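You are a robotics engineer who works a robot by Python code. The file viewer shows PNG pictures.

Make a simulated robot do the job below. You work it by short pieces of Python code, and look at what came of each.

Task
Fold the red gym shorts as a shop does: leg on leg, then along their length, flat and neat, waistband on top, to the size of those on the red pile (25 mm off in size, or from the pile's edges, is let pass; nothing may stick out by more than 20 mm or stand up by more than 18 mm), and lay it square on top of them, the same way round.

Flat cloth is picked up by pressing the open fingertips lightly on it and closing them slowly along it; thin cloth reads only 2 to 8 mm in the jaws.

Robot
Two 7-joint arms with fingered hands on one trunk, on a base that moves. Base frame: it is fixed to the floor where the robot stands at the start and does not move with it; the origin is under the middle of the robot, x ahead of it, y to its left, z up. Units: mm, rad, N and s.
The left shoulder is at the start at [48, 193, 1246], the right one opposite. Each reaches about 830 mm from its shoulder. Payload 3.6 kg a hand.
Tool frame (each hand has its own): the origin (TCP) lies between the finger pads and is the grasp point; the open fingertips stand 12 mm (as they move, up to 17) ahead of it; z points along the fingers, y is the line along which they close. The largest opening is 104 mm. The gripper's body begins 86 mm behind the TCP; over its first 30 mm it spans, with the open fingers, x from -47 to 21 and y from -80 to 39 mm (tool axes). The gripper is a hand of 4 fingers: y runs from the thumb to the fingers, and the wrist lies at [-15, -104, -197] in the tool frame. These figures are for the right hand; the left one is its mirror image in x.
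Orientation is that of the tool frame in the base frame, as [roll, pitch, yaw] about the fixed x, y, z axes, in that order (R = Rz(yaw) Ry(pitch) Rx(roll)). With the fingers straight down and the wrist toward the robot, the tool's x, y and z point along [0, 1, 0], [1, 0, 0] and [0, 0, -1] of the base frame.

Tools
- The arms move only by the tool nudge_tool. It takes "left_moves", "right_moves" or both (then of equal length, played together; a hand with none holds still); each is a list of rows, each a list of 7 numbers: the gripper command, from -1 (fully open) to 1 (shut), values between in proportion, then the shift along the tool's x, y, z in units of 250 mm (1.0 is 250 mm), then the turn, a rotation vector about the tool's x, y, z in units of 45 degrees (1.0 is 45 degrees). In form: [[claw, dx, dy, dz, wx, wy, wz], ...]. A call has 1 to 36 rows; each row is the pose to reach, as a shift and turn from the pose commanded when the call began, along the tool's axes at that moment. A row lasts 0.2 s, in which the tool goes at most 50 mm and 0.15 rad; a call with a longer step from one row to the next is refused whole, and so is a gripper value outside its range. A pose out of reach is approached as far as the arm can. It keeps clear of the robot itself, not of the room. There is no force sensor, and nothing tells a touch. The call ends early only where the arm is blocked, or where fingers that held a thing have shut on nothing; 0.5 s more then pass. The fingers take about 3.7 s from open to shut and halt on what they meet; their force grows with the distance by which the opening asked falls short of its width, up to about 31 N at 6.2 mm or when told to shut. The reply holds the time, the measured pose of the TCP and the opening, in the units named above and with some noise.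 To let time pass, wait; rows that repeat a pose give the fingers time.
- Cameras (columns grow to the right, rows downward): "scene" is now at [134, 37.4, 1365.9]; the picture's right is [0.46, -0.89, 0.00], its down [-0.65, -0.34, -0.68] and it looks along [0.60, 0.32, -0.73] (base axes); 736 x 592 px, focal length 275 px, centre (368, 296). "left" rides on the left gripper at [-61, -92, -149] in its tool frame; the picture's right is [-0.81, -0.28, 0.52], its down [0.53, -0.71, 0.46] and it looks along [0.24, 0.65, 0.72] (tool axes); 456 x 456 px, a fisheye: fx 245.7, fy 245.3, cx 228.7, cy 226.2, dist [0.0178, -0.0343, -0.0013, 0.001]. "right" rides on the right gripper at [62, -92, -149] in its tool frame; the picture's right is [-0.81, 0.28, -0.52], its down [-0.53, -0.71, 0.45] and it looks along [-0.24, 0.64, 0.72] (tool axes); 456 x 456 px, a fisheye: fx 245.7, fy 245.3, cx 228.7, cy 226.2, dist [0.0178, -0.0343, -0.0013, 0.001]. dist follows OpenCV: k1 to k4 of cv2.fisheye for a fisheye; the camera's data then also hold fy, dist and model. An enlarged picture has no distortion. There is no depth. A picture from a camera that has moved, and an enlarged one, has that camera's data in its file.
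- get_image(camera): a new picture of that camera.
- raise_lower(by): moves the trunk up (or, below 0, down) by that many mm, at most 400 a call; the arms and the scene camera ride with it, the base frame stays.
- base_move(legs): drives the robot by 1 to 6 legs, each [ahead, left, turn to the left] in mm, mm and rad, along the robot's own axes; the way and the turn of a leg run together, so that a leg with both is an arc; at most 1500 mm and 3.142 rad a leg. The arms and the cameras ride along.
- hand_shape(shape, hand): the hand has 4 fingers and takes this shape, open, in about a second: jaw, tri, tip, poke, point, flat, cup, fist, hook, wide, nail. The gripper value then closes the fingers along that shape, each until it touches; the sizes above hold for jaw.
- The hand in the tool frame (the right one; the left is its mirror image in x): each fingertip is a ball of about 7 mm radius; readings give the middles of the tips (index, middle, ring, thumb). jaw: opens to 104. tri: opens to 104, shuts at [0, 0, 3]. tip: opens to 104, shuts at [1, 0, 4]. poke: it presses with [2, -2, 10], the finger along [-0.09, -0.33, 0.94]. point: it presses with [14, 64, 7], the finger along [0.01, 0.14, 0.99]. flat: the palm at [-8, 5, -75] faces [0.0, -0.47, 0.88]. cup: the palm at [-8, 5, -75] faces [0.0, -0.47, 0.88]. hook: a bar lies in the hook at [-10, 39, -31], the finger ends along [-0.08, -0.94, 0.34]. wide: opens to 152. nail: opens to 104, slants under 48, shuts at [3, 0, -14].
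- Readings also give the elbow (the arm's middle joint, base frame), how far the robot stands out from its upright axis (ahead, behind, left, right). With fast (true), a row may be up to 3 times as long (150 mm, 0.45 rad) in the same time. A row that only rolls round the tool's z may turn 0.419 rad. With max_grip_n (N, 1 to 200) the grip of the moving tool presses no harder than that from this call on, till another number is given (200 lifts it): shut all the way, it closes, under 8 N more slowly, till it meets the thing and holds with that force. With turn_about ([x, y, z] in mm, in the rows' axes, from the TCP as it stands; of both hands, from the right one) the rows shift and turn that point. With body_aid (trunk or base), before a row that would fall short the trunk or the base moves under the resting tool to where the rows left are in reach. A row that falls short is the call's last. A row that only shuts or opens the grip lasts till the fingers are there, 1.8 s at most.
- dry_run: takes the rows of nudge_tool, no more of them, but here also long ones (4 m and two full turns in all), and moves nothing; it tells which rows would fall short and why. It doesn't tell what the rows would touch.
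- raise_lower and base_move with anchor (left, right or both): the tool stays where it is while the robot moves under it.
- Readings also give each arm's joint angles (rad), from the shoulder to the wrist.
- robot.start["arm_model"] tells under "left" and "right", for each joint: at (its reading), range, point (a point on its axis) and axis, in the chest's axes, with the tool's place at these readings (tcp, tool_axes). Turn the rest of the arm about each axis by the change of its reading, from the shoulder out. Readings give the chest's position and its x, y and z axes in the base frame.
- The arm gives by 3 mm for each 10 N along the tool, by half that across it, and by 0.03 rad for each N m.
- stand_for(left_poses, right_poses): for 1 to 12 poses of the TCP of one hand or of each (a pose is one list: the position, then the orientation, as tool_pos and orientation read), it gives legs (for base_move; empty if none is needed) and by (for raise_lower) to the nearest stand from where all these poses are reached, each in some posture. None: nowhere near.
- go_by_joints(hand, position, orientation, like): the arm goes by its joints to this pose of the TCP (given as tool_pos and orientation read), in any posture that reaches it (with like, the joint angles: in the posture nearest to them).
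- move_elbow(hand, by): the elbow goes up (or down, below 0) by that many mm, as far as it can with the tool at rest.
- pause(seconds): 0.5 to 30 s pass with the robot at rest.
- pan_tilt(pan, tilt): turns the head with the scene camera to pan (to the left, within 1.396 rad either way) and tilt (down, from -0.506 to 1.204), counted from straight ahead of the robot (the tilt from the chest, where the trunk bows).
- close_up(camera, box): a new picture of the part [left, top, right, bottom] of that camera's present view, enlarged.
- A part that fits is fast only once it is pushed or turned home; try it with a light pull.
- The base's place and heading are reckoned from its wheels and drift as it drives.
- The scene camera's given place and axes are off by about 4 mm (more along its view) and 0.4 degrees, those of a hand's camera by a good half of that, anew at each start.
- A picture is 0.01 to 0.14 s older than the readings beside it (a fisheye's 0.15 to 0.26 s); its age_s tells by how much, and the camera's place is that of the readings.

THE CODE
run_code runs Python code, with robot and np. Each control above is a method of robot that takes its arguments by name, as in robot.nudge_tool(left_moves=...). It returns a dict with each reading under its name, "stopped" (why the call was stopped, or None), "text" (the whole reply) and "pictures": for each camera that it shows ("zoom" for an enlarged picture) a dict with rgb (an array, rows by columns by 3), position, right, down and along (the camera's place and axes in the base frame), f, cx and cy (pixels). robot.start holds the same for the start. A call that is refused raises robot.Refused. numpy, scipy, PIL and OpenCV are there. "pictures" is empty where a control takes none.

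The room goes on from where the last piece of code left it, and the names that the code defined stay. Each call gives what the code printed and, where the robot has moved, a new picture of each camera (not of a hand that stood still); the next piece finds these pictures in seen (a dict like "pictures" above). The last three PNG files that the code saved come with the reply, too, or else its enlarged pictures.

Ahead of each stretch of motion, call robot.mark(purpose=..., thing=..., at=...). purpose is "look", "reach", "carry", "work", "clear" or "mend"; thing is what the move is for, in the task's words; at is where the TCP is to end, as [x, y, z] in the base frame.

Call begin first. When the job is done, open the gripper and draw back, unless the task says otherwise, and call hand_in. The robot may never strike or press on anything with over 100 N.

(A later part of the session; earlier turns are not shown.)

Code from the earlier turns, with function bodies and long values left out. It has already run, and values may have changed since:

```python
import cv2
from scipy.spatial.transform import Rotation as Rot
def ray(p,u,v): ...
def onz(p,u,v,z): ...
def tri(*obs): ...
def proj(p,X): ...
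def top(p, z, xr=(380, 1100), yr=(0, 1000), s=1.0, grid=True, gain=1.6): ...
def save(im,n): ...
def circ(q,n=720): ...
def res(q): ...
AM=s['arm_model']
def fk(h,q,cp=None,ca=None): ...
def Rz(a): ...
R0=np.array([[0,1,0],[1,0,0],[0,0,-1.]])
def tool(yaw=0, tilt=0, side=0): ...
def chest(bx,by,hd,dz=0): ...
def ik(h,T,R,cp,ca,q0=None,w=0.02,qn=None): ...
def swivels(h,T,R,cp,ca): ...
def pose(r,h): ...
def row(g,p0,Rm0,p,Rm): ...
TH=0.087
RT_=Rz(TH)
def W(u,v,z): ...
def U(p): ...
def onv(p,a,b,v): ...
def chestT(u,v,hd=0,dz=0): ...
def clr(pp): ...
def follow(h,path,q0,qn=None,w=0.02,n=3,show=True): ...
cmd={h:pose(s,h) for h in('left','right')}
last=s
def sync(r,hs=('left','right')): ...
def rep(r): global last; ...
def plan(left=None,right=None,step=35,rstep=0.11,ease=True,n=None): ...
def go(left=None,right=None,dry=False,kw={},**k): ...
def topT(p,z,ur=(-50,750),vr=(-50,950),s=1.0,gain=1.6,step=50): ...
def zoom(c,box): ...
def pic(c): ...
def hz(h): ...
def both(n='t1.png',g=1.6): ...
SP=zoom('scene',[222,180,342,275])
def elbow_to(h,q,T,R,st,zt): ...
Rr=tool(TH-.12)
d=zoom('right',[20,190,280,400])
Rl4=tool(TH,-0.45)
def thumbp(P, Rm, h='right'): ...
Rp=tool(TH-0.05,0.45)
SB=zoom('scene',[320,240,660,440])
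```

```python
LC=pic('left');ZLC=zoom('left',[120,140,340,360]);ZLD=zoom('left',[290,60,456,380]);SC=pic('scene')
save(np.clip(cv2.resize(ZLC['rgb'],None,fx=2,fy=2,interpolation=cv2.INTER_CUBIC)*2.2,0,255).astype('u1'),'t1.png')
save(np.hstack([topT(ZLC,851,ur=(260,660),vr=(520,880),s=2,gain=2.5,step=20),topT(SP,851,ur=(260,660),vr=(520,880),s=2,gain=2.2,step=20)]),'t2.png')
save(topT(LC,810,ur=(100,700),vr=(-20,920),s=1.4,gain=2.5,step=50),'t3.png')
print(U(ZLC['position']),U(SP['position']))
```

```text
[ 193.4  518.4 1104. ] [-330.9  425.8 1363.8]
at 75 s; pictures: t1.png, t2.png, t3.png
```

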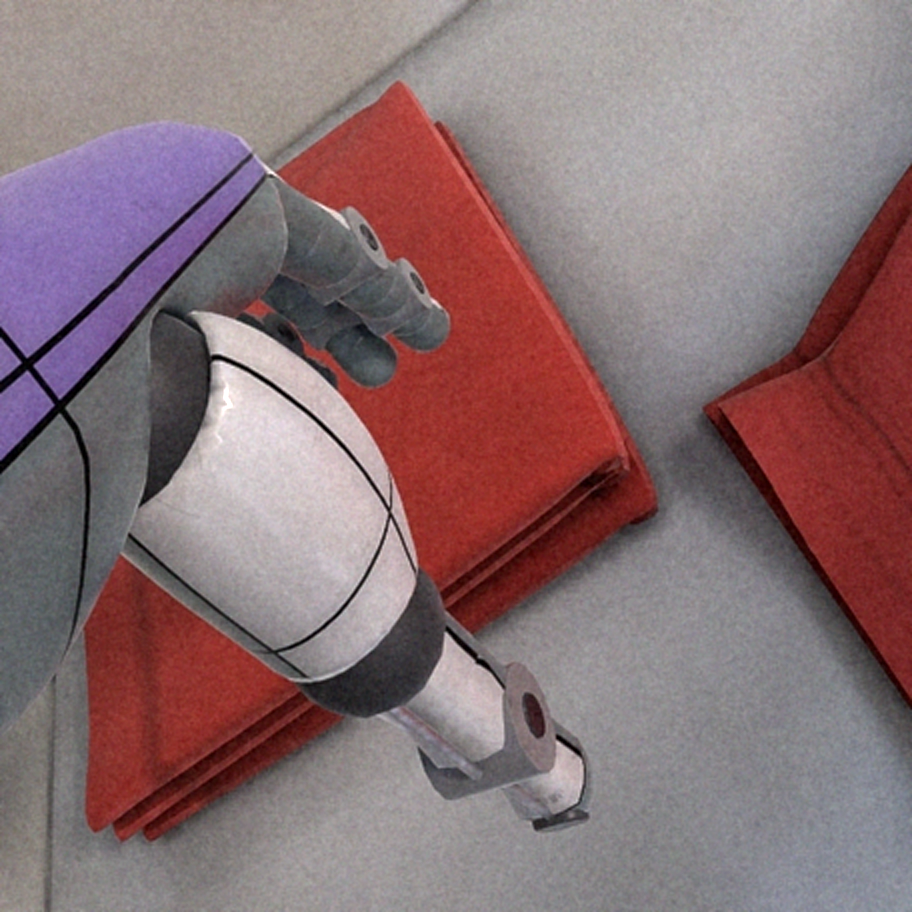

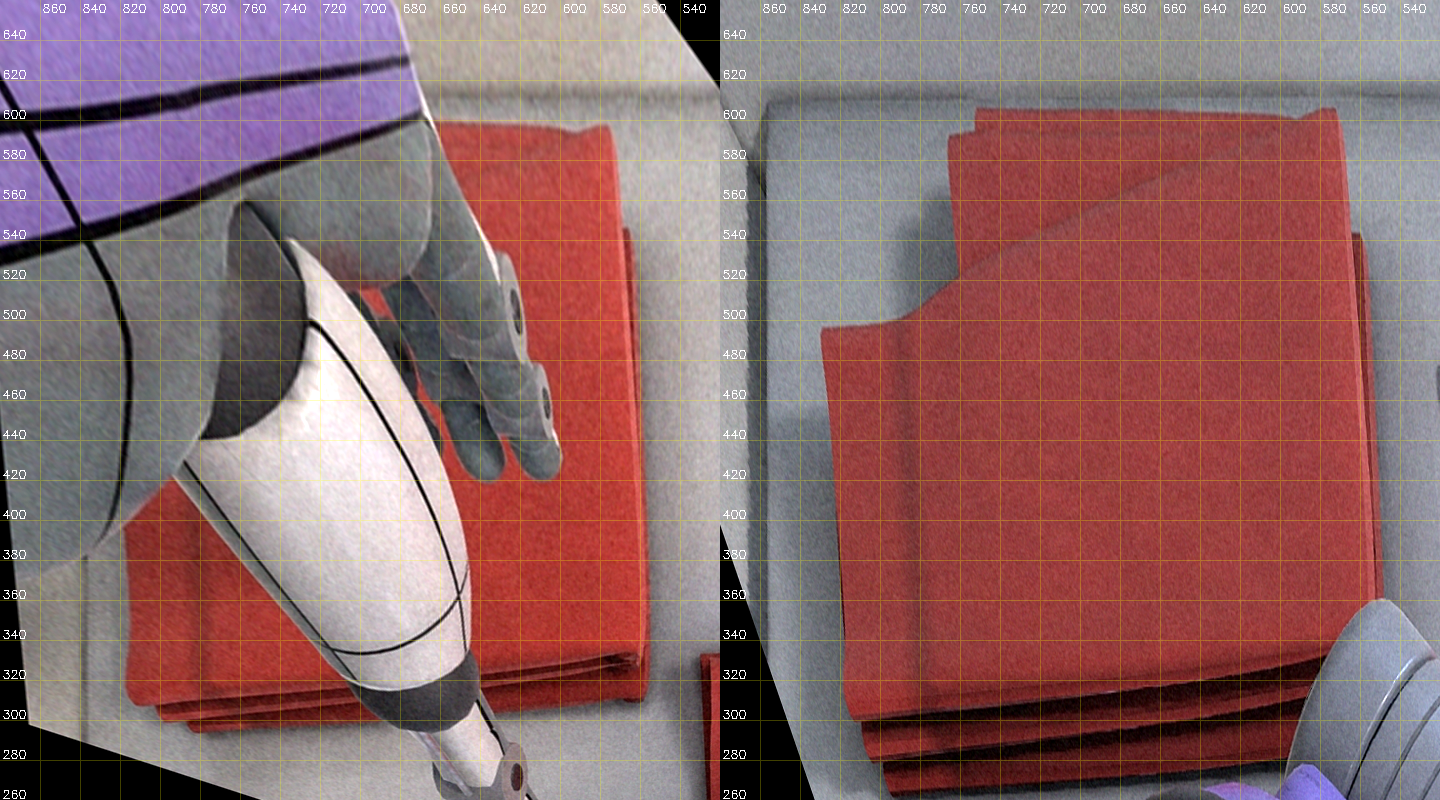

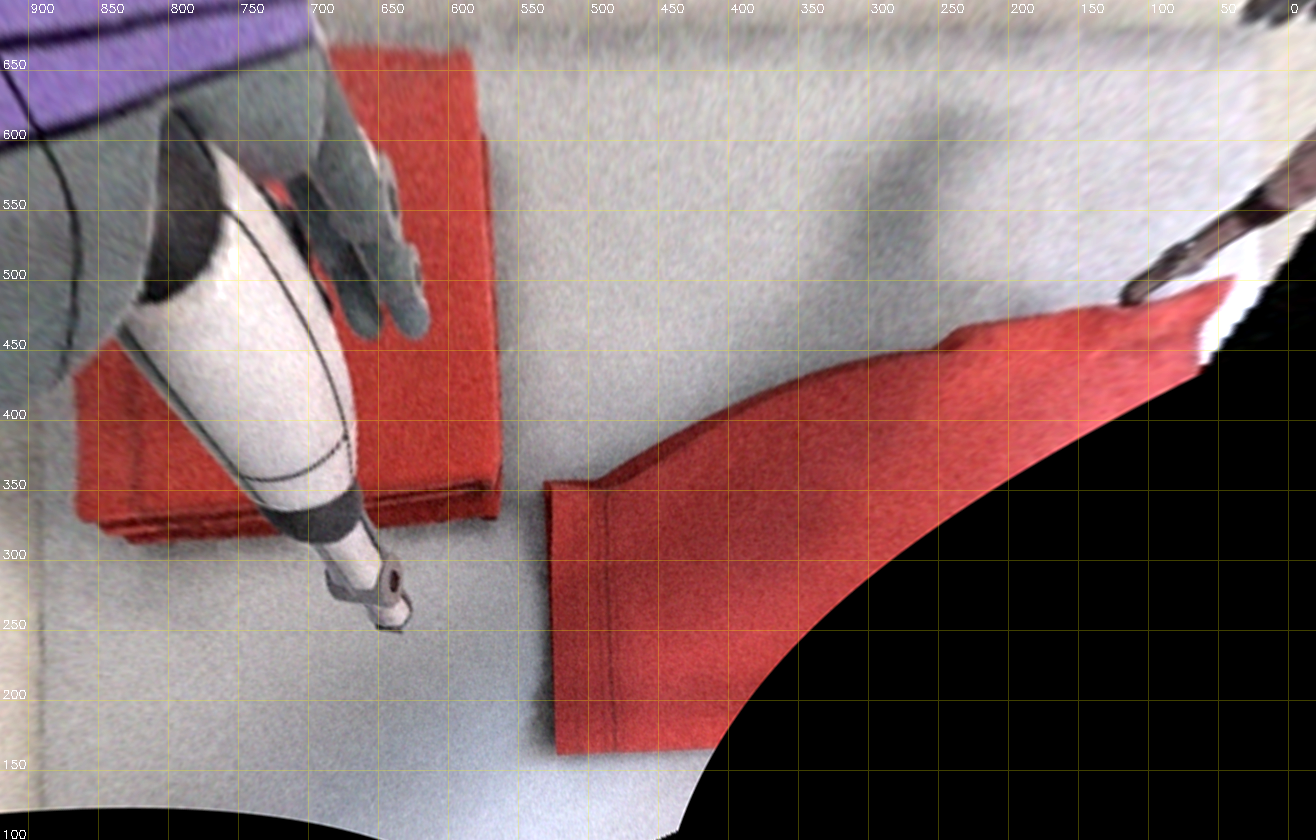

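```python
for n,(a_,b_) in dict(knee=(195/1.6,415/1.6),thigh=(60/1.6,400/1.6),thigh2=(5/1.6,450/1.6),kneeback=(100/1.6,520/1.6)).items():
    print(n,[onv(d,a_,b_,v_) for v_ in (340,400,450)])
def T2(h,sig,phi,yaw=0.0):
    base=Rz(np.pi/2 if h=='right' else -np.pi/2)@R0
    return Rz(TH+yaw)@Rot.from_euler('x',np.radians(phi)).as_matrix()@Rot.from_euler('y',-np.radians(sig)).as_matrix()@base
print(RT_.T@T2('right',45,40).round(2))
def wallclr(pp):
    P_=np.array([U(p) for p in pp]);el=P_[3];wr=P_[5];mid=el*0.45+wr*0.55
    w_=lambda p: 860 if(-340<p[0]<-130 and 950<p[2]<1110) else 903
    return min(w_(el)-el[1]-74,903-mid[1]-68,903-wr[1]-55)
def follow(h,path,q0,qn=None,w=0.02,n=4,show=True):
    q=np.array(q0);rg=np.array(AM[h]['range']);prev=None
    for st,T,R in path:
        c=1e9;em=0
        for a in (np.linspace(0,1,n+1)[1:] if prev else [1]):
            if prev:
                st_=np.array(prev[0])*(1-a)+np.array(st)*a;T_=np.array(prev[1])*(1-a)+np.array(T)*a
                R_=prev[2]@Rot.from_rotvec(Rot.from_matrix(prev[2].T@R).as_rotvec()*a).as_matrix()
            else: st_,T_,R_=st,T,R
            cp,ca=chestT(*st_);q,e,pp=ik(h,W(*T_),R_,cp,ca,q,w=w,qn=qn);c=min(c,clr(pp) if h=='right' else wallclr(pp));em=max(em,e)
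        prev=(st,T,R)
        if show: print(h[0],st,np.round(T),'e',round(em),'el',U(pp[3]).round(),'wr',U(pp[5]).round(),'clr',round(c),'q',q.round(2),'m',round(np.minimum(q-rg[:,0],rg[:,1]-q).min(),2))
    return q
qR=np.array(last['right_joint angles']);qL=np.array(last['left_joint angles'])
Bn=(-214,492,0,0)
for S2 in [(-170,492,0,-80)]:
  for sig in (40,50):
    print('LF',S2,sig)
    follow('left',[(Bn,U(cmd['left'][0]),cmd['left'][1]),(Bn,(390,330,900),T2('left',sig,0)),(S2,(390,330,900),T2('left',sig,0)),(S2,(410,265,818),T2('left',sig,0)),(S2,(410,300,1080),T2('left',sig,20)),(S2,(500,600,1110),T2('left',sig,40)),(S2,(572,810,1105),T2('left',sig,55)),(S2,(572,760,1030),T2('left',sig,55)),(S2,(572,612,875),T2('left',sig,50))],qL)
    follow('right',[(Bn,U(cmd['right'][0]),cmd['right'][1]),(Bn,(240,230,900),T2('right',sig,0)),(S2,(240,230,900),T2('right',sig,0)),(S2,(222,256,818),T2('right',sig,0)),(S2,(222,290,1080),T2('right',sig,20)),(S2,(310,590,1110),T2('right',sig,40)),(S2,(382,796,1105),T2('right',sig,55)),(S2,(382,746,1030),T2('right',sig,50)),(S2,(382,598,875),T2('right',sig,40))],qR)
```

```text
knee [array([-110.,  340.,  461.]), array([-180.,  400.,  190.]), array([-238.,  450.,  -37.])]
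thigh [array([-26., 340., 775.]), array([-66., 400., 617.]), array([-99., 450., 485.])]
thigh2 [array([-46., 340., 782.]), array([-93., 400., 626.]), array([-132.,  450.,  496.])]
kneeback [array([-169.,  340.,  513.]), array([-261.,  400.,  260.]), array([-337.,  450.,   49.])]
[[-0.70331402 -0.00369863  0.70181785]
 [ 0.45282379  0.76320791  0.45072353]
 [-0.54        0.64       -0.54      ]]
LF (-170, 492, 0, -80) 40
l (-214, 492, 0, 0) [285. 580. 955.] e 0 el [  26.  809. 1034.] wr [ 181.  595. 1152.] clr 20 q [ 1.02  0.48 -0.77  2.01  0.35 -1.67  0.87] m 0.34
l (-214, 492, 0, 0) [390 330 900] e 0 el [ 110.  669. 1102.] wr [ 275.  434. 1061.] clr 44 q [ 1.42  0.04 -1.4   1.11  0.8  -0.59 -0.61] m 0.45
l (-170, 492, 0, -80) [390 330 900] e 0 el [ 163.  701. 1040.] wr [ 275.  434. 1061.] clr 128 q [ 1.48  0.14 -1.34  1.49  0.7  -0.86 -0.41] m 0.55
l (-170, 492, 0, -80) [410 265 818] e 0 el [ 145.  614. 1020.] wr [295. 369. 979.] clr 147 q [ 1.41 -0.13 -1.4   0.99  0.68 -0.61 -0.52] m 0.27
l (-170, 492, 0, -80) [ 410  300 1080] e 0 el [ 176.  592. 1179.] wr [ 295.  343. 1267.] clr 207 q [ 1.93 -0.21 -1.19  1.05  1.   -1.34 -0.71] m 0.19
l (-170, 492, 0, -80) [ 500  600 1110] e 0 el [ 181.  754. 1196.] wr [ 385.  577. 1300.] clr 75 q [ 1.98  0.31 -1.2   1.14  1.12 -1.52 -1.25] m 0.49
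l (-170, 492, 0, -80) [ 572  810 1105] e 0 el [ 177.  761. 1212.] wr [ 457.  738. 1283.] clr 52 q [ 2.04  0.34 -1.27  0.54  1.07 -1.34 -1.91] m 0.5
l (-170, 492, 0, -80) [ 572  760 1030] e 0 el [ 180.  763. 1168.] wr [ 457.  688. 1208.] clr 62 q [ 1.9   0.35 -1.31  0.73  1.02 -1.28 -1.7 ] m 0.69
l (-170, 492, 0, -80) [572 612 875] e 1 el [ 178.  618. 1110.] wr [ 456.  556. 1058.] clr 82 q [ 1.71 -0.12 -1.3   0.19  0.95 -0.95 -1.64] m 0.16
r (-214, 492, 0, 0) [528. 127. 854.] e 1 el [ 100.  207. 1111.] wr [347. 122. 986.] clr 231 q [ 1.5   0.38 -2.06  0.19 -2.42 -0.17 -1.79] m 0.16
r (-214, 492, 0, 0) [240 230 900] e 29 el [ -36.   14. 1255.] wr [ 141.  137. 1061.] clr 32 q [ 2.17  1.2  -2.54  1.91 -2.83 -0.1  -2.97] m 0.03
r (-170, 492, 0, -80) [240 230 900] e 67 el [ -46.   -5. 1174.] wr [ 126.  182. 1036.] clr 3 q [ 2.33  1.39 -2.54  2.28 -2.83  0.28 -2.97] m 0.03
r (-170, 492, 0, -80) [222 256 818] e 59 el [ -11.    6. 1170.] wr [134. 180. 990.] clr 7 q [ 2.17  1.26 -2.54  2.16 -2.83  0.16 -2.97] m 0.03
r (-170, 492, 0, -80) [ 222  290 1080] e 57 el [-130.   24. 1317.] wr [ 107.  137. 1195.] clr -6 q [ 0.58  2.1  -0.42  2.36 -2.73 -0.41 -2.58] m 0.13
r (-170, 492, 0, -80) [ 310  590 1110] e 11 el [ 136.  125. 1190.] wr [ 199.  407. 1181.] clr 73 q [-1.12  2.46  1.51  2.14 -2.83  0.42 -2.29] m 0.03
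r (-170, 492, 0, -80) [ 382  796 1105] e 194 el [ 149.  145. 1192.] wr [ 245.  418. 1189.] clr 219 q [-1.12  2.54  1.53  1.94 -2.83  0.16 -2.17] m 0.03
r (-170, 492, 0, -80) [ 382  746 1030] e 186 el [ 149.  144. 1188.] wr [ 253.  412. 1153.] clr 217 q [-1.12  2.54  1.41  1.92 -2.83  0.14 -2.23] m 0.03
r (-170, 492, 0, -80) [382 598 875] e 144 el [ 148.  142. 1180.] wr [ 279.  372. 1063.] clr 211 q [-1.12  2.54  1.1   1.79 -2.83  0.02 -2.36] m 0.03
LF (-170, 492, 0, -80) 50
l (-214, 492, 0, 0) [285. 580. 955.] e 0 el [  26.  809. 1034.] wr [ 181.  595. 1152.] clr 20 q [ 1.02  0.48 -0.77  2.01  0.35 -1.67  0.87] m 0.34
l (-214, 492, 0, 0) [390 330 900] e 0 el [ 112.  681. 1105.] wr [ 249.  434. 1038.] clr 45 q [ 1.45  0.08 -1.56  1.2   0.4  -0.5  -0.23] m 0.49
l (-170, 492, 0, -80) [390 330 900] e 0 el [ 167.  712. 1052.] wr [ 249.  434. 1038.] clr 117 q [ 1.54  0.18 -1.51  1.57  0.43 -0.78 -0.16] m 0.58
l (-170, 492, 0, -80) [410 265 818] e 0 el [ 147.  624. 1018.] wr [269. 369. 956.] clr 137 q [ 1.42 -0.1  -1.55  1.08  0.32 -0.55 -0.17] m 0.3
l (-170, 492, 0, -80) [ 410  300 1080] e 0 el [ 183.  620. 1183.] wr [ 269.  351. 1246.] clr 192 q [ 1.95 -0.11 -1.34  1.25  0.94 -1.22 -0.61] m 0.29
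l (-170, 492, 0, -80) [ 500  600 1110] e 0 el [ 168.  793. 1200.] wr [ 359.  591. 1283.] clr 36 q [ 2.01  0.45 -1.33  1.35  1.16 -1.34 -1.23] m 0.67
l (-170, 492, 0, -80) [ 572  810 1105] e 0 el [ 157.  820. 1201.] wr [ 431.  757. 1270.] clr 5 q [ 2.03  0.54 -1.37  0.88  1.19 -1.22 -1.88] m 0.79
l (-170, 492, 0, -80) [ 572  760 1030] e 0 el [ 163.  812. 1166.] wr [ 431.  707. 1195.] clr 9 q [ 1.91  0.51 -1.42  1.    1.09 -1.14 -1.68] m 0.87
l (-170, 492, 0, -80) [572 612 875] e 0 el [ 180.  710. 1092.] wr [ 431.  573. 1044.] clr 33 q [ 1.68  0.18 -1.49  0.77  0.92 -0.91 -1.4 ] m 0.58
r (-214, 492, 0, 0) [528. 127. 854.] e 1 el [ 100.  207. 1111.] wr [347. 122. 986.] clr 231 q [ 1.5   0.38 -2.06  0.19 -2.42 -0.17 -1.79] m 0.16
r (-214, 492, 0, 0) [240 230 900] e 153 el [  53.  151. 1080.] wr [251. -15. 948.] clr 113 q [ 1.32  0.58 -1.99  0.06 -2.83 -1.73 -2.97] m 0.03
r (-170, 492, 0, -80) [240 230 900] e 198 el [ 102.  129. 1029.] wr [301. -55. 928.] clr 112 q [ 1.43  0.66 -2.06  0.06 -2.82 -1.97 -2.92] m 0.03
r (-170, 492, 0, -80) [222 256 818] e 197 el [ 82. 151. 980.] wr [266. -15. 831.] clr 121 q [ 1.22  0.58 -1.93  0.06 -2.83 -1.85 -2.97] m 0.03
r (-170, 492, 0, -80) [ 222  290 1080] e 207 el [-154.    5. 1270.] wr [  80.  145. 1174.] clr -5 q [ 0.85  1.97 -0.67  2.46 -2.74 -0.24 -2.77] m 0.05
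r (-170, 492, 0, -80) [ 310  590 1110] e 30 el [ 143.  135. 1192.] wr [ 179.  422. 1190.] clr 33 q [-1.12  2.5   1.55  2.19 -2.83  0.62 -2.37] m 0.03
r (-170, 492, 0, -80) [ 382  796 1105] e 202 el [ 149.  145. 1192.] wr [ 239.  420. 1192.] clr 219 q [-1.12  2.54  1.54  1.96 -2.83  0.22 -2.24] m 0.03
r (-170, 492, 0, -80) [ 382  746 1030] e 194 el [ 149.  144. 1189.] wr [ 247.  415. 1157.] clr 217 q [-1.12  2.54  1.42  1.94 -2.83  0.21 -2.3 ] m 0.03
r (-170, 492, 0, -80) [382 598 875] e 155 el [ 148.  142. 1180.] wr [ 271.  379. 1068.] clr 212 q [-1.12  2.54  1.13  1.82 -2.83  0.12 -2.42] m 0.03
at 75 s; pictures: none, as the robot has not moved
```

```python
S2=(-170,492,0,-80);sig=42
seed=[0.1,0.4,-0.4,1.9,0.0,-0.8,-0.3]
cp,ca=chestT(*Bn)
for zt in (960,1000,1040):
    q0,e,pp=ik('right',W(230,250,920),T2('right',sig,0),cp,ca,seed)
    q0=elbow_to('right',q0,(230,250,920),T2('right',sig,0),Bn,zt)
    follow('right',[(Bn,(230,250,920),T2('right',sig,0)),(S2,(230,250,920),T2('right',sig,0)),(S2,(222,256,818),T2('right',sig,0)),(S2,(222,350,1080),T2('right',sig,25)),(S2,(310,590,1110),T2('right',sig,40)),(S2,(382,796,1105),T2('right',sig,55)),(S2,(382,746,1030),T2('right',sig,50)),(S2,(382,598,875),T2('right',sig,42))],q0);print()
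```

```text
r (-214, 492, 0, 0) [230 250 920] e 0 el [-155.  172.  960.] wr [ 109.  146. 1077.] clr 141 q [ 0.3   0.39  0.28  2.06  1.14 -1.42 -1.74] m 0.45
r (-170, 492, 0, -80) [230 250 920] e 0 el [-114.  148.  892.] wr [ 109.  146. 1077.] clr 133 q [ 0.29  0.47  0.41  2.33  1.26 -1.58 -1.51] m 0.19
r (-170, 492, 0, -80) [222 256 818] e 0 el [-169.  187.  877.] wr [101. 152. 975.] clr 141 q [ 0.1   0.33  0.35  2.18  1.15 -1.38 -1.81] m 0.33
r (-170, 492, 0, -80) [ 222  350 1080] e 0 el [-11. 151. 914.] wr [ 101.  189. 1178.] clr 142 q [ 0.67  0.46  0.32  2.48  1.46 -1.53 -0.84] m 0.03
r (-170, 492, 0, -80) [ 310  590 1110] e 0 el [ 63. 327. 916.] wr [ 189.  409. 1163.] clr 189 q [ 0.9  -0.06 -0.36  2.17  0.72 -1.22 -0.71] m 0.34
r (-170, 492, 0, -80) [ 382  796 1105] e 0 el [ 83. 428. 969.] wr [ 261.  608. 1109.] clr 290 q [ 1.08 -0.37 -0.62  1.4   0.61 -0.48 -0.73] m 0.03
r (-170, 492, 0, -80) [ 382  746 1030] e 0 el [ 75. 370. 934.] wr [ 261.  559. 1051.] clr 292 q [ 0.99 -0.17 -0.7   1.5   0.73 -0.46 -0.8 ] m 0.23
r (-170, 492, 0, -80) [382 598 875] e 0 el [ 47. 221. 915.] wr [261. 416. 922.] clr 223 q [ 0.88  0.32 -0.86  1.55  1.58 -0.26 -1.49] m 0.72

r (-214, 492, 0, 0) [230 250 920] e 0 el [-167.  105. 1000.] wr [ 109.  146. 1077.] clr 92 q [ 0.23  0.66  0.13  2.06  1.26 -1.15 -1.64] m 0.45
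r (-170, 492, 0, -80) [230 250 920] e 0 el [-139.   80.  942.] wr [ 109.  146. 1077.] clr 70 q [ 0.16  0.74  0.33  2.33  1.35 -1.27 -1.42] m 0.19
r (-170, 492, 0, -80) [222 256 818] e 0 el [-181.  116.  918.] wr [101. 152. 975.] clr 84 q [ 0.01  0.6   0.22  2.18  1.25 -1.1  -1.7 ] m 0.33
r (-170, 492, 0, -80) [ 222  350 1080] e 0 el [-49.  77. 958.] wr [ 101.  189. 1178.] clr 54 q [ 0.56  0.77  0.24  2.48  1.54 -1.19 -0.81] m 0.03
r (-170, 492, 0, -80) [ 310  590 1110] e 0 el [ 81. 276. 930.] wr [ 189.  409. 1163.] clr 110 q [ 0.98  0.12 -0.48  2.17  0.74 -1.08 -0.54] m 0.34
r (-170, 492, 0, -80) [ 382  796 1105] e 0 el [ 89. 421. 971.] wr [ 261.  608. 1109.] clr 279 q [ 1.1  -0.35 -0.66  1.4   0.59 -0.46 -0.67] m 0.06
r (-170, 492, 0, -80) [ 382  746 1030] e 0 el [ 81. 362. 938.] wr [ 261.  559. 1051.] clr 291 q [ 1.01 -0.14 -0.74  1.5   0.71 -0.44 -0.73] m 0.26
r (-170, 492, 0, -80) [382 598 875] e 0 el [ 93. 185. 970.] wr [261. 416. 921.] clr 208 q [ 1.16  0.46 -1.28  1.55  1.11  0.07 -0.73] m 0.86

r (-214, 492, 0, 0) [230 250 920] e 0 el [-166.   63. 1040.] wr [ 109.  146. 1077.] clr 53 q [ 0.22  0.86  0.    2.06  1.34 -0.94 -1.57] m 0.45
r (-170, 492, 0, -80) [230 250 920] e 0 el [-146.   40.  990.] wr [ 109.  146. 1077.] clr 26 q [ 0.06  0.95  0.29  2.33  1.41 -1.04 -1.37] m 0.19
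r (-170, 492, 0, -80) [222 256 818] e 0 el [-176.   71.  957.] wr [101. 152. 975.] clr 38 q [-0.03  0.8   0.12  2.18  1.31 -0.89 -1.62] m 0.33
r (-170, 492, 0, -80) [ 222  350 1080] e 0 el [ -73.   34. 1006.] wr [ 101.  189. 1178.] clr 3 q [ 0.48  1.    0.19  2.48  1.6  -0.95 -0.81] m 0.03
r (-170, 492, 0, -80) [ 310  590 1110] e 0 el [ 91. 249. 943.] wr [ 189.  409. 1163.] clr 66 q [ 1.04  0.21 -0.56  2.17  0.74 -1.   -0.44] m 0.34
r (-170, 492, 0, -80) [ 382  796 1105] e 0 el [ 99. 409. 975.] wr [ 261.  608. 1109.] clr 272 q [ 1.14 -0.3  -0.72  1.4   0.55 -0.43 -0.54] m 0.1
r (-170, 492, 0, -80) [ 382  746 1030] e 0 el [ 92. 349. 944.] wr [ 261.  559. 1051.] clr 288 q [ 1.06 -0.1  -0.81  1.5   0.65 -0.39 -0.59] m 0.31
r (-170, 492, 0, -80) [382 598 875] e 0 el [ 90. 186. 966.] wr [261. 416. 921.] clr 208 q [ 1.14  0.46 -1.26  1.55  0.93  0.05 -0.57] m 0.86
at 75 s; pictures: none, as the robot has not moved
```

```python
a=zoom('right',[150,300,300,450]);b=zoom('scene',[480,255,550,311])
save(np.clip(np.hstack([cv2.resize(a['rgb'],(592,592),interpolation=cv2.INTER_CUBIC),b['rgb']])*1.9,0,255).astype('u1'),'t1.png')
S2=(-140,492,0,0);sig=45
cp,ca=chestT(*S2)
qa=follow('right',[(Bn,U(cmd['right'][0]),cmd['right'][1]),(S2,U(cmd['right'][0]),cmd['right'][1]),(S2,(520,80,930),cmd['right'][1])],qR)
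q0,e,pp=ik('right',W(235,250,900),T2('right',sig,0),cp,ca,[0.2,0.5,0.2,2.1,1.2,-1.3,-1.6])
q0=elbow_to('right',q0,(235,250,900),T2('right',sig,0),S2,975)
for a_ in np.linspace(0,1,9):
    T_,R_,pp=fk('right',qa*(1-a_)+q0*a_,cp,ca);print(round(a_,2),U(T_).round(),'el',U(pp[3]).round(),'wr',U(pp[5]).round(),round(clr(pp)))
follow('right',[(S2,(235,250,900),T2('right',sig,0)),(S2,(222,256,818),T2('right',sig,0)),(S2,(240,300,950),T2('right',sig,10)),(S2,(280,400,1085),T2('right',sig,25)),(S2,(340,600,1110),T2('right',sig,40)),(S2,(382,796,1105),T2('right',sig,55)),(S2,(382,746,1030),T2('right',sig,50)),(S2,(382,598,875),T2('right',sig,42))],q0);print()
follow('left',[(Bn,U(cmd['left'][0]),cmd['left'][1]),(S2,U(cmd['left'][0])+[74,0,0],cmd['left'][1]),(S2,(410,300,880),T2('left',sig,0)),(S2,(410,265,818),T2('left',sig,0)),(S2,(428,309,950),T2('left',sig,10)),(S2,(468,410,1085),T2('left',sig,25)),(S2,(528,612,1110),T2('left',sig,40)),(S2,(572,810,1105),T2('left',sig,55)),(S2,(572,760,1030),T2('left',sig,55)),(S2,(572,612,875),T2('left',sig,50))],qL)
```

```text
r (-214, 492, 0, 0) [528. 127. 854.] e 1 el [ 100.  207. 1111.] wr [347. 122. 986.] clr 231 q [ 1.5   0.38 -2.06  0.19 -2.42 -0.17 -1.79] m 0.16
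r (-140, 492, 0, 0) [528. 127. 854.] e 0 el [  72.   98. 1072.] wr [348. 121. 986.] clr 131 q [ 1.03  0.77 -0.85  1.1  -2.83  0.31 -2.34] m 0.03
r (-140, 492, 0, 0) [520  80 930] e 0 el [  58.   52. 1127.] wr [ 340.   74. 1062.] clr 93 q [ 1.17  0.99 -0.99  1.25 -2.53  0.35 -2.45] m 0.33
0.0 [520.  80. 930.] el [  58.   52. 1127.] wr [ 340.   74. 1062.] 93
0.12 [520. 211. 970.] el [  51.   64. 1096.] wr [ 331.  119. 1046.] 93
0.25 [ 511.  259. 1044.] el [  36.   77. 1066.] wr [ 314.  153. 1036.] 91
0.38 [ 500.  229. 1092.] el [  15.   91. 1038.] wr [ 292.  175. 1032.] 86
0.5 [ 482.  165. 1078.] el [ -13.  104. 1014.] wr [ 264.  185. 1031.] 85
0.62 [ 447.  123. 1012.] el [-47. 118. 994.] wr [ 232.  184. 1032.] 90
0.75 [391. 130. 936.] el [-86. 133. 980.] wr [ 195.  174. 1035.] 104
0.88 [318. 182. 891.] el [-128.  148.  974.] wr [ 153.  160. 1041.] 125
1.0 [235. 250. 900.] el [-173.  163.  975.] wr [ 106.  146. 1050.] 136
r (-140, 492, 0, 0) [235 250 900] e 0 el [-173.  163.  975.] wr [ 106.  146. 1050.] clr 136 q [-0.03  0.41  0.36  2.22  1.24 -1.23 -1.85] m 0.29
r (-140, 492, 0, 0) [222 256 818] e 0 el [-194.  191.  970.] wr [ 93. 152. 968.] clr 142 q [-0.09  0.32  0.29  2.03  1.23 -1.1  -2.12] m 0.48
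r (-140, 492, 0, 0) [240 300 950] e 0 el [-155.  175.  965.] wr [ 111.  171. 1080.] clr 152 q [ 0.04  0.38  0.33  2.32  1.29 -1.26 -1.66] m 0.19
r (-140, 492, 0, 0) [ 280  400 1085] e 0 el [-30. 206. 954.] wr [ 151.  242. 1177.] clr 155 q [ 0.47  0.29  0.11  2.45  1.16 -1.36 -1.1 ] m 0.07
r (-140, 492, 0, 0) [ 340  600 1110] e 0 el [ 12. 359. 958.] wr [ 211.  424. 1158.] clr 225 q [ 0.61 -0.16 -0.34  2.14  0.69 -1.08 -1.05] m 0.24
r (-140, 492, 0, 0) [ 382  796 1105] e 0 el [  55.  428. 1003.] wr [ 253.  613. 1106.] clr 310 q [ 0.82 -0.37 -0.66  1.45  0.65 -0.35 -0.98] m 0.03
r (-140, 492, 0, 0) [ 382  746 1030] e 0 el [ 55. 364. 978.] wr [ 253.  564. 1046.] clr 305 q [ 0.79 -0.15 -0.75  1.5   0.79 -0.28 -1.02] m 0.25
r (-140, 492, 0, 0) [382 598 875] e 0 el [  94.  199. 1015.] wr [253. 420. 917.] clr 221 q [ 1.01  0.41 -1.33  1.42  0.96  0.26 -0.73] m 0.81

l (-214, 492, 0, 0) [285. 580. 955.] e 0 el [  26.  809. 1034.] wr [ 181.  595. 1152.] clr 20 q [ 1.02  0.48 -0.77  2.01  0.35 -1.67  0.87] m 0.34
l (-140, 492, 0, 0) [359. 580. 955.] e 0 el [ 100.  809. 1034.] wr [ 255.  595. 1152.] clr 20 q [ 1.02  0.48 -0.77  2.01  0.35 -1.67  0.87] m 0.34
l (-140, 492, 0, 0) [410 300 880] e 0 el [ 175.  668. 1085.] wr [ 281.  404. 1030.] clr 47 q [ 1.38  0.04 -1.54  1.29  0.37 -0.62 -0.18] m 0.44
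l (-140, 492, 0, 0) [410 265 818] e 0 el [ 150.  609. 1063.] wr [281. 369. 968.] clr 174 q [ 1.28 -0.15 -1.56  0.93  0.28 -0.44 -0.18] m 0.25
l (-140, 492, 0, 0) [428 309 950] e 0 el [ 202.  657. 1144.] wr [ 299.  386. 1116.] clr 172 q [ 1.59  0.01 -1.55  1.32  0.64 -0.85 -0.34] m 0.41
l (-140, 492, 0, 0) [ 468  410 1085] e 0 el [ 219.  704. 1240.] wr [ 339.  441. 1265.] clr 126 q [ 1.89  0.16 -1.47  1.4   1.03 -1.16 -0.67] m 0.56
l (-140, 492, 0, 0) [ 528  612 1110] e 0 el [ 197.  800. 1261.] wr [ 399.  596. 1292.] clr 28 q [ 1.97  0.47 -1.49  1.37  1.17 -1.22 -1.13] m 0.78
l (-140, 492, 0, 0) [ 572  810 1105] e 0 el [ 173.  849. 1259.] wr [ 443.  747. 1277.] clr -20 q [ 1.97  0.65 -1.55  1.11  1.18 -1.16 -1.62] m 0.85
l (-140, 492, 0, 0) [ 572  760 1030] e 0 el [ 185.  826. 1226.] wr [ 443.  697. 1202.] clr -16 q [ 1.85  0.56 -1.6   1.13  1.07 -1.07 -1.45] m 0.94
l (-140, 492, 0, 0) [572 612 875] e 0 el [ 203.  696. 1145.] wr [ 443.  564. 1051.] clr 25 q [ 1.6   0.13 -1.64  0.71  0.93 -0.83 -1.26] m 0.53
at 75 s; pictures: t1.png
```

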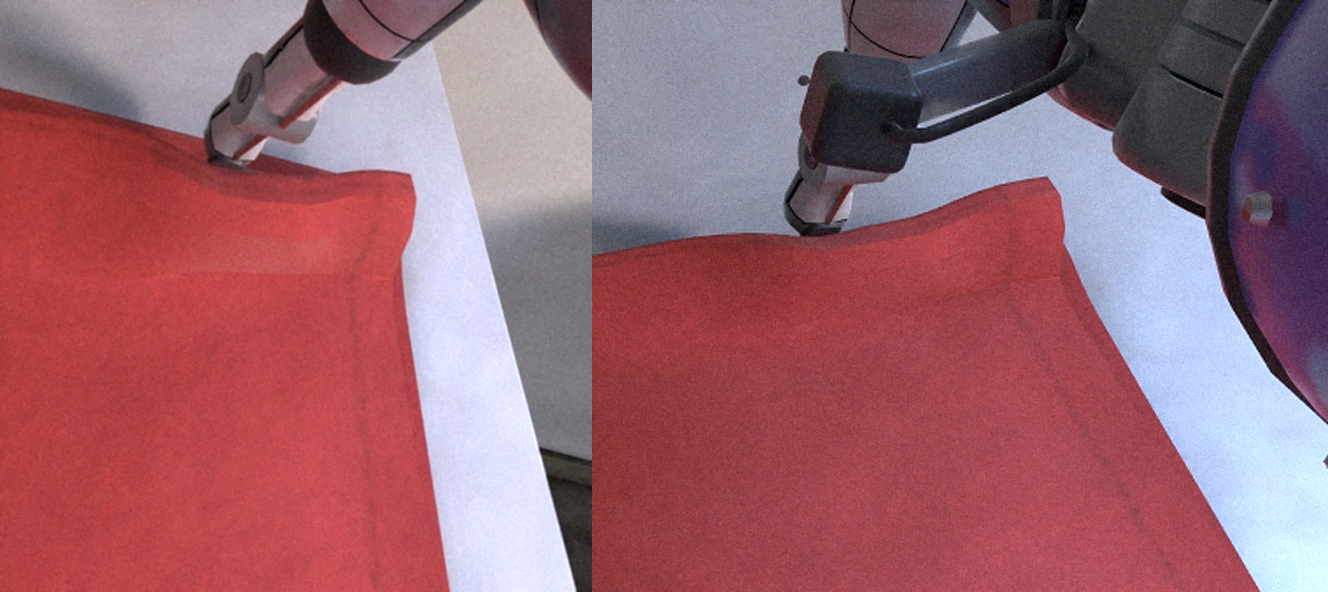

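```python
robot.mark(purpose='work',thing='red gym shorts, smooth the hem corner',at=list(W(*thumbp((478,60,820),Rp))))
r=robot.base_move(legs=[[74,-22,-0.003]],anchor='right');sync(r);rep(r)
Rp2=tool(TH-0.05,0.35)
r=go(right=[(thumbp((478,160,848),Rp),Rp,-1),(thumbp((462,172,828),Rp2),Rp2,-1),(thumbp((466,150,820.5),Rp2),Rp2,-1),(thumbp((472,110,820),Rp2),Rp2,-1),(thumbp((478,66,819),Rp2),Rp2,-1),(thumbp((480,60,817),Rp2),Rp2,-1)],step=14)
a=zoom('right',[100,270,300,456]);b=zoom('scene',[450,280,590,392])
save(np.clip(np.hstack([cv2.resize(a['rgb'],(592,592),interpolation=cv2.INTER_CUBIC),b['rgb']])*1.9,0,255).astype('u1'),'t1.png')
```

```text
t 78.5 base [-138.8  472.4] 0.002 chest [358.0, 391.0, 1252.1]
left tcp [358.5 556.2 955.2] d [0. 0. 0.] w 93.4 el [ 103.  786. 1033.] q [ 1.02  0.47 -0.78  2.01  0.35 -1.68  0.86] tipz [4.3, 3.5, 0.1, 3.1]
right tcp [526.6 126.7 853. ] d [0. 0. 0.] w 98.9 el [  67.   90. 1053.] q [ 0.96  0.71 -0.71  1.16 -2.87  0.39 -2.43] tipz [2.9, 3.8, 0.6, 1.6]
fan clr 120
t 82.4 base [-138.7  472.4] 0.002 chest [358.2, 391.2, 1252.3]
left tcp [358.7 556.3 955. ] d [ 0.2  0.2 -0.2] w 93.4 el [ 103.  786. 1033.] q [ 1.02  0.47 -0.78  2.01  0.35 -1.68  0.86] tipz [4.3, 3.5, 0.1, 3.1]
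right tcp [534.9  57.1 839.2] d [ 0.2 -0.1  0.1] w 98.9 el [ 106.   79. 1107.] q [ 1.28  0.77 -1.22  0.8  -2.04  0.18 -2.9 ] tipz [2.9, 3.8, 0.6, 1.6]
fan clr 122
at 82 s; pictures: scene, right, left, t1.png
```

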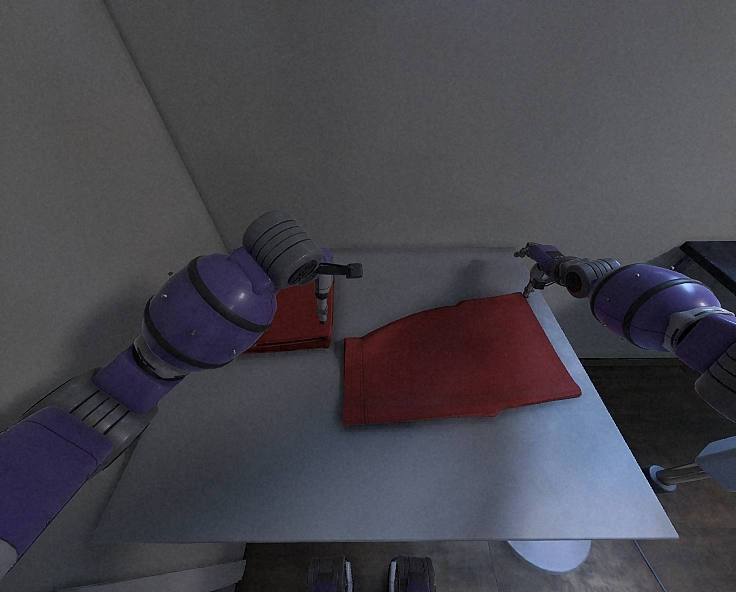

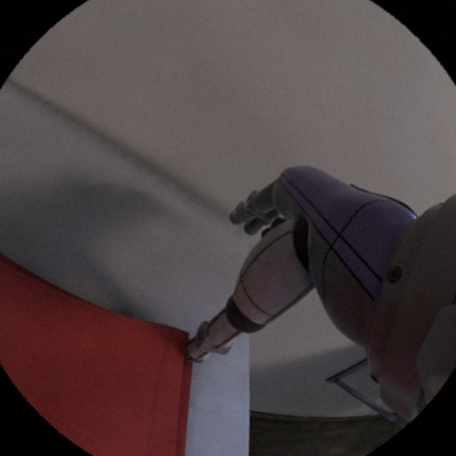

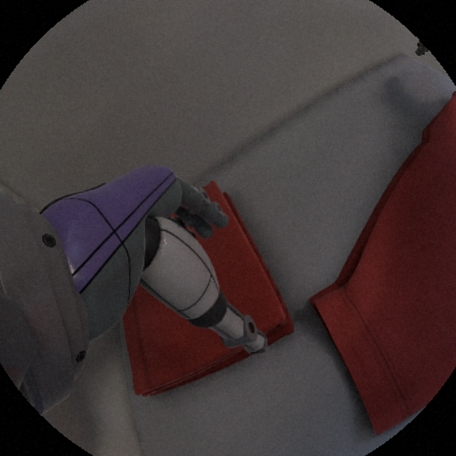

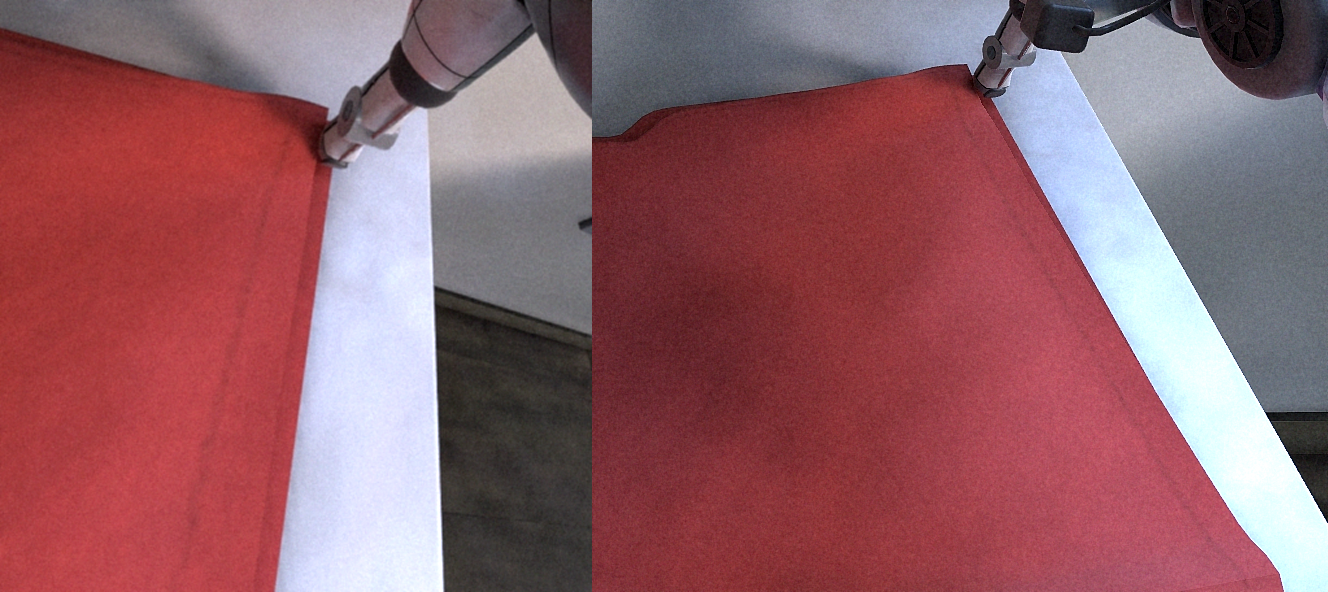

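```python
robot.mark(purpose='reach',thing='red gym shorts, cross fold near end',at=list(W(222,256,880)))
r=go(right=[((515,75,900),Rp2,-0.6)],step=25)
S2=(-138.7,472.4,0.002,0);sig=45;cp,ca=np.array(r['chest position']),r['chest axes']
YAW=np.radians(2.7)
Rr5=T2('right',sig,0,YAW);Rl5=T2('left',sig,0,YAW)
qa=np.array(r['right_joint angles'])
q0,e,pp=ik('right',W(222,256,885),Rr5,cp,ca,[0.0,0.45,0.3,2.1,1.2,-1.2,-1.8])
q0=elbow_to('right',q0,(222,256,885),Rr5,S2,985);print(q0.round(2))
ok=True
for a_ in np.linspace(0,1,11):
    T_,R_,pp=fk('right',qa*(1-a_)+q0*a_,cp,ca)
    low=min((T_+R_@np.array(x))[2] for x in([0,-50,10],[0,50,10],[62,-92,-149],[-47,-80,-86],[24,74,-60]))
    print(round(a_,2),U(T_).round(),'el',U(pp[3]).round(),'wr',U(pp[5]).round(),round(clr(pp)),'low',round(low))
    ok&=low>835 and clr(pp)>50
print(ok)
```

```text
t 83.8 base [-138.7  472.4] 0.002 chest [358.3, 391.2, 1252.2]
left tcp [358.7 556.3 954.9] d [ 0.2  0.2 -0.3] w 93.4 el [ 103.  786. 1033.] q [ 1.02  0.47 -0.78  2.01  0.35 -1.68  0.86] tipz [4.3, 3.5, 0.1, 3.1]
right tcp [515.5  74.7 899.6] d [ 0.6 -0.3 -0.4] w 90.9 el [  69.   42. 1116.] q [ 1.17  0.93 -0.99  1.21 -2.44  0.43 -2.57] tipz [5.7, 3.8, -0.1, 4.6]
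fan clr 90
[-0.1   0.46  0.27  2.24  1.23 -1.13 -1.87]
0.0 [516.  75. 899.] el [  69.   43. 1116.] wr [ 349.   68. 1049.] 90 low 873
0.1 [513. 186. 920.] el [  59.   51. 1091.] wr [ 338.  103. 1031.] 88 low 896
0.2 [506. 249. 971.] el [  45.   60. 1067.] wr [ 321.  131. 1019.] 85 low 950
0.3 [ 498.  259. 1023.] el [  27.   69. 1045.] wr [ 302.  153. 1011.] 77 low 982
0.4 [ 490.  228. 1049.] el [   4.   78. 1025.] wr [ 279.  167. 1006.] 70 low 1009
0.5 [ 476.  182. 1038.] el [ -22.   87. 1008.] wr [ 254.  174. 1005.] 66 low 958
0.6 [449. 146. 995.] el [-51.  96. 994.] wr [ 227.  175. 1006.] 68 low 900
0.7 [407. 136. 939.] el [-83. 105. 984.] wr [ 198.  171. 1009.] 76 low 855
0.8 [353. 158. 892.] el [-117.  115.  979.] wr [ 166.  164. 1014.] 92 low 839
0.9 [289. 201. 871.] el [-153.  124.  979.] wr [ 132.  154. 1023.] 107 low 848
1.0 [220. 254. 884.] el [-189.  134.  984.] wr [  96.  144. 1034.] 117 low 876
True
at 84 s; pictures: scene, right
```

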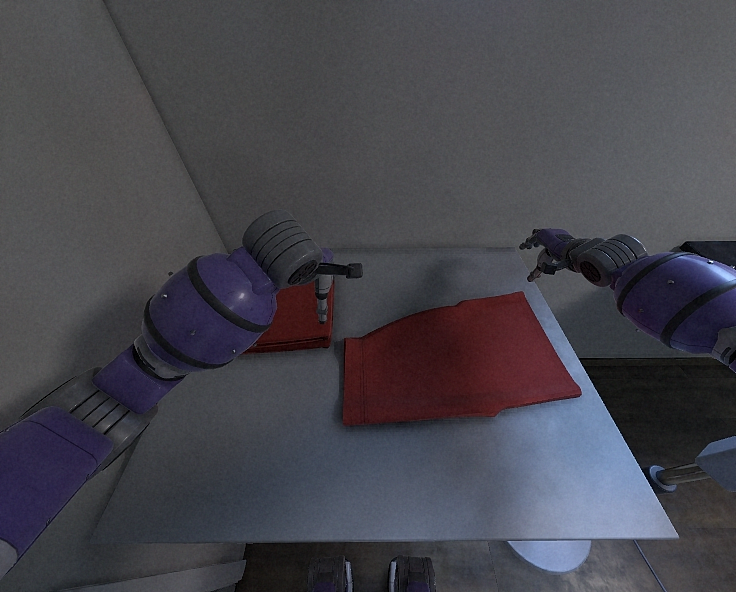

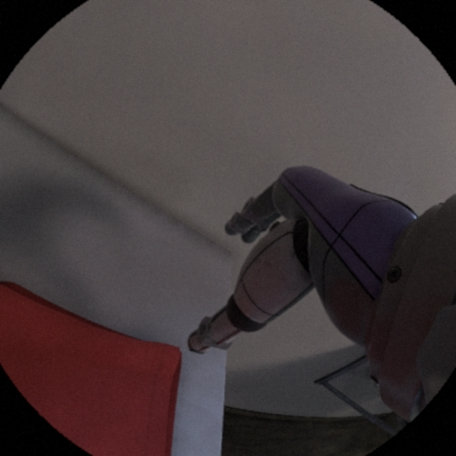

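```python
SD=zoom('scene',[320,250,610,470]);save(topT(SD,810,ur=(120,540),vr=(-20,600),s=1.7,step=20),'t1.png')
LD=pic('left');save(topT(LD,810,ur=(120,640),vr=(200,900),s=1.5,step=20,gain=2.5),'t2.png')
q0,e,pp=ik('right',W(222,256,915),Rr5,cp,ca,q0)
q0=elbow_to('right',q0,(222,256,915),Rr5,S2,980);print(q0.round(2))
eul=lambda Rm: list(Rot.from_matrix(Rm).as_euler('xyz'))
r=robot.go_by_joints(hand='right',position=list(W(222,256,915)),orientation=eul(Rr5),like=list(q0))
cmd['right']=(W(222,256,915),Rr5);rep(r)
```

```text
[-0.06  0.44  0.33  2.32  1.23 -1.23 -1.79]
t 88.7 base [-138.7  472.4] 0.002 chest [358.5, 391.2, 1251.9]
left tcp [358.8 556.3 954.9] d [ 0.3  0.2 -0.3] w 93.4 el [ 103.  786. 1032.] q [ 1.02  0.47 -0.78  2.01  0.35 -1.68  0.86] tipz [4.3, 3.5, 0.1, 3.1]
right tcp [222.  255.7 914.9] d [-0.  -0.3 -0.1] w 82.8 el [-178.  140.  977.] q [-0.05  0.43  0.32  2.32  1.22 -1.25 -1.79] tipz [4.3, 4.3, 0.3, 2.4]
fan clr 120
at 89 s; pictures: scene, right, t1.png, t2.png
```

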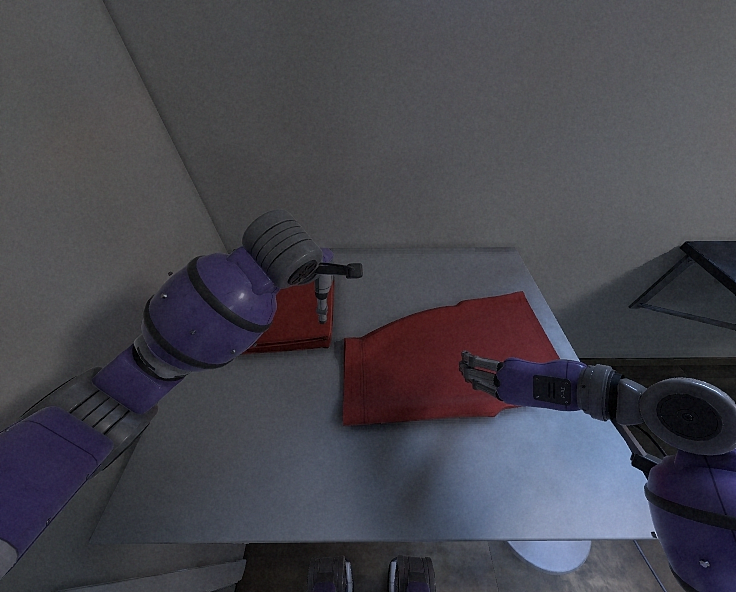

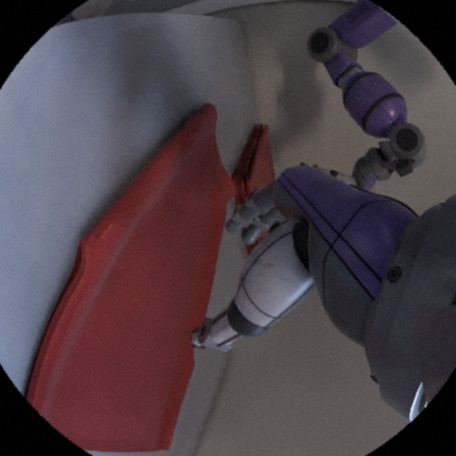

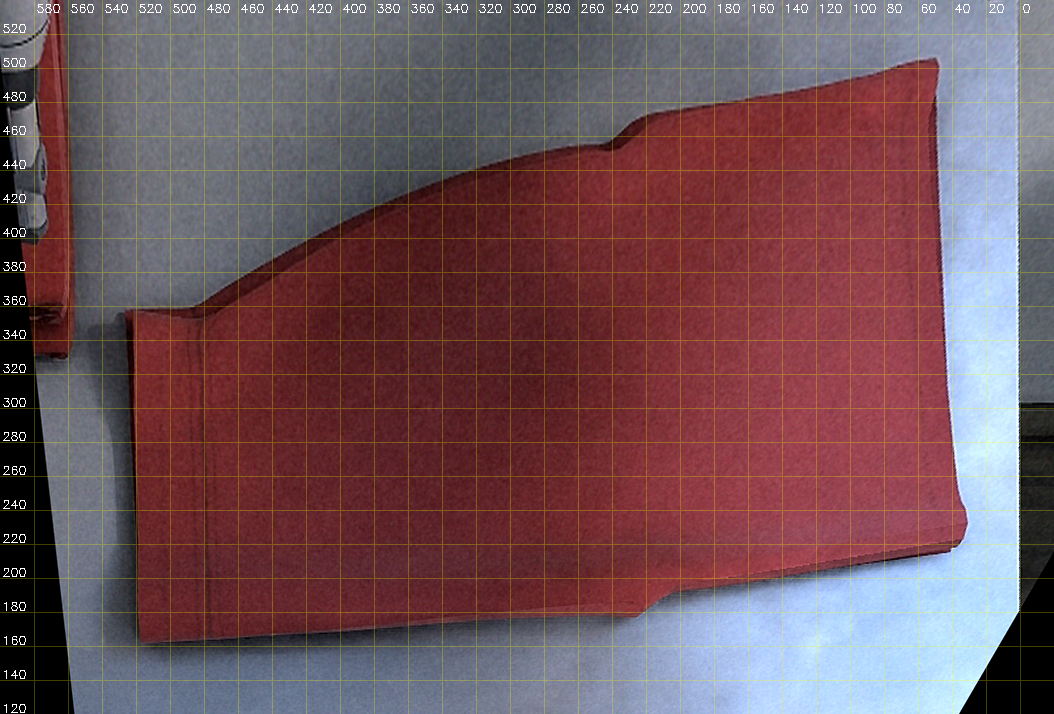

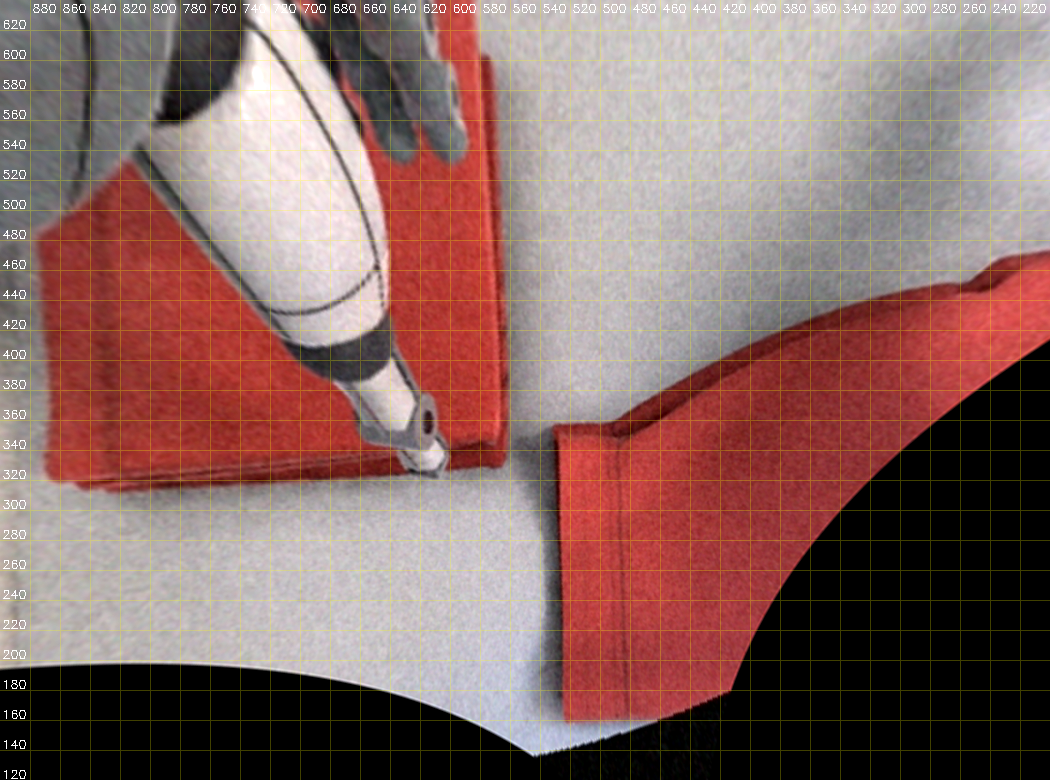

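```python
sig=40
Rr5=T2('right',sig,3,YAW);Rl5=T2('left',sig,-3,YAW)
qL=np.array(last['left_joint angles']);qR=np.array(last['right_joint angles'])
follow('left',[(S2,U(cmd['left'][0]),cmd['left'][1]),(S2,(400,290,900),Rl5),(S2,(400,266,826),Rl5)],qL)
robot.mark(purpose='reach',thing='red gym shorts, cross fold line',at=list(W(400,266,822)))
r=go(left=[((402,290,900),Rl5,-0.6),((400,266,850),Rl5,-0.6),((400,266,826),Rl5,-0.6)],right=[((219,258,860),Rr5,-0.6),((218,258,842),Rr5,-0.6),((218,258,826),Rr5,-0.6)],step=25)
both('t1.png',2.0)
```

```text
l (-138.7, 472.4, 0.002, 0) [358. 556. 955.] e 0 el [ 102.  786. 1033.] wr [ 255.  572. 1153.] clr 42 q [ 1.02  0.47 -0.78  2.01  0.35 -1.68  0.86] m 0.33
l (-138.7, 472.4, 0.002, 0) [400 290 900] e 0 el [ 175.  666. 1083.] wr [ 280.  397. 1055.] clr 66 q [ 1.36  0.1  -1.46  1.4   0.45 -0.71 -0.19] m 0.5
l (-138.7, 472.4, 0.002, 0) [400 266 826] e 0 el [ 153.  622. 1055.] wr [280. 373. 981.] clr 173 q [ 1.25 -0.04 -1.49  1.1   0.34 -0.52 -0.19] m 0.36
t 93.6 base [-138.7  472.4] 0.002 chest [358.4, 391.1, 1251.9]
left tcp [400.2 266.2 826.1] d [0.2 0.2 0.1] w 84.2 el [ 153.  623. 1054.] q [ 1.25 -0.03 -1.48  1.12  0.34 -0.53 -0.19] tipz [3.7, 4.2, -0.7, 2.6]
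right tcp [217.7 258.1 825.9] d [-0.3  0.  -0.1] w 82.8 el [-181.  156.  970.] q [-0.06  0.38  0.23  2.06  1.24 -1.16 -1.98] tipz [4.3, 4.3, 0.3, 2.4]
fan clr 132
at 94 s; pictures: scene, right, left, t1.png
```

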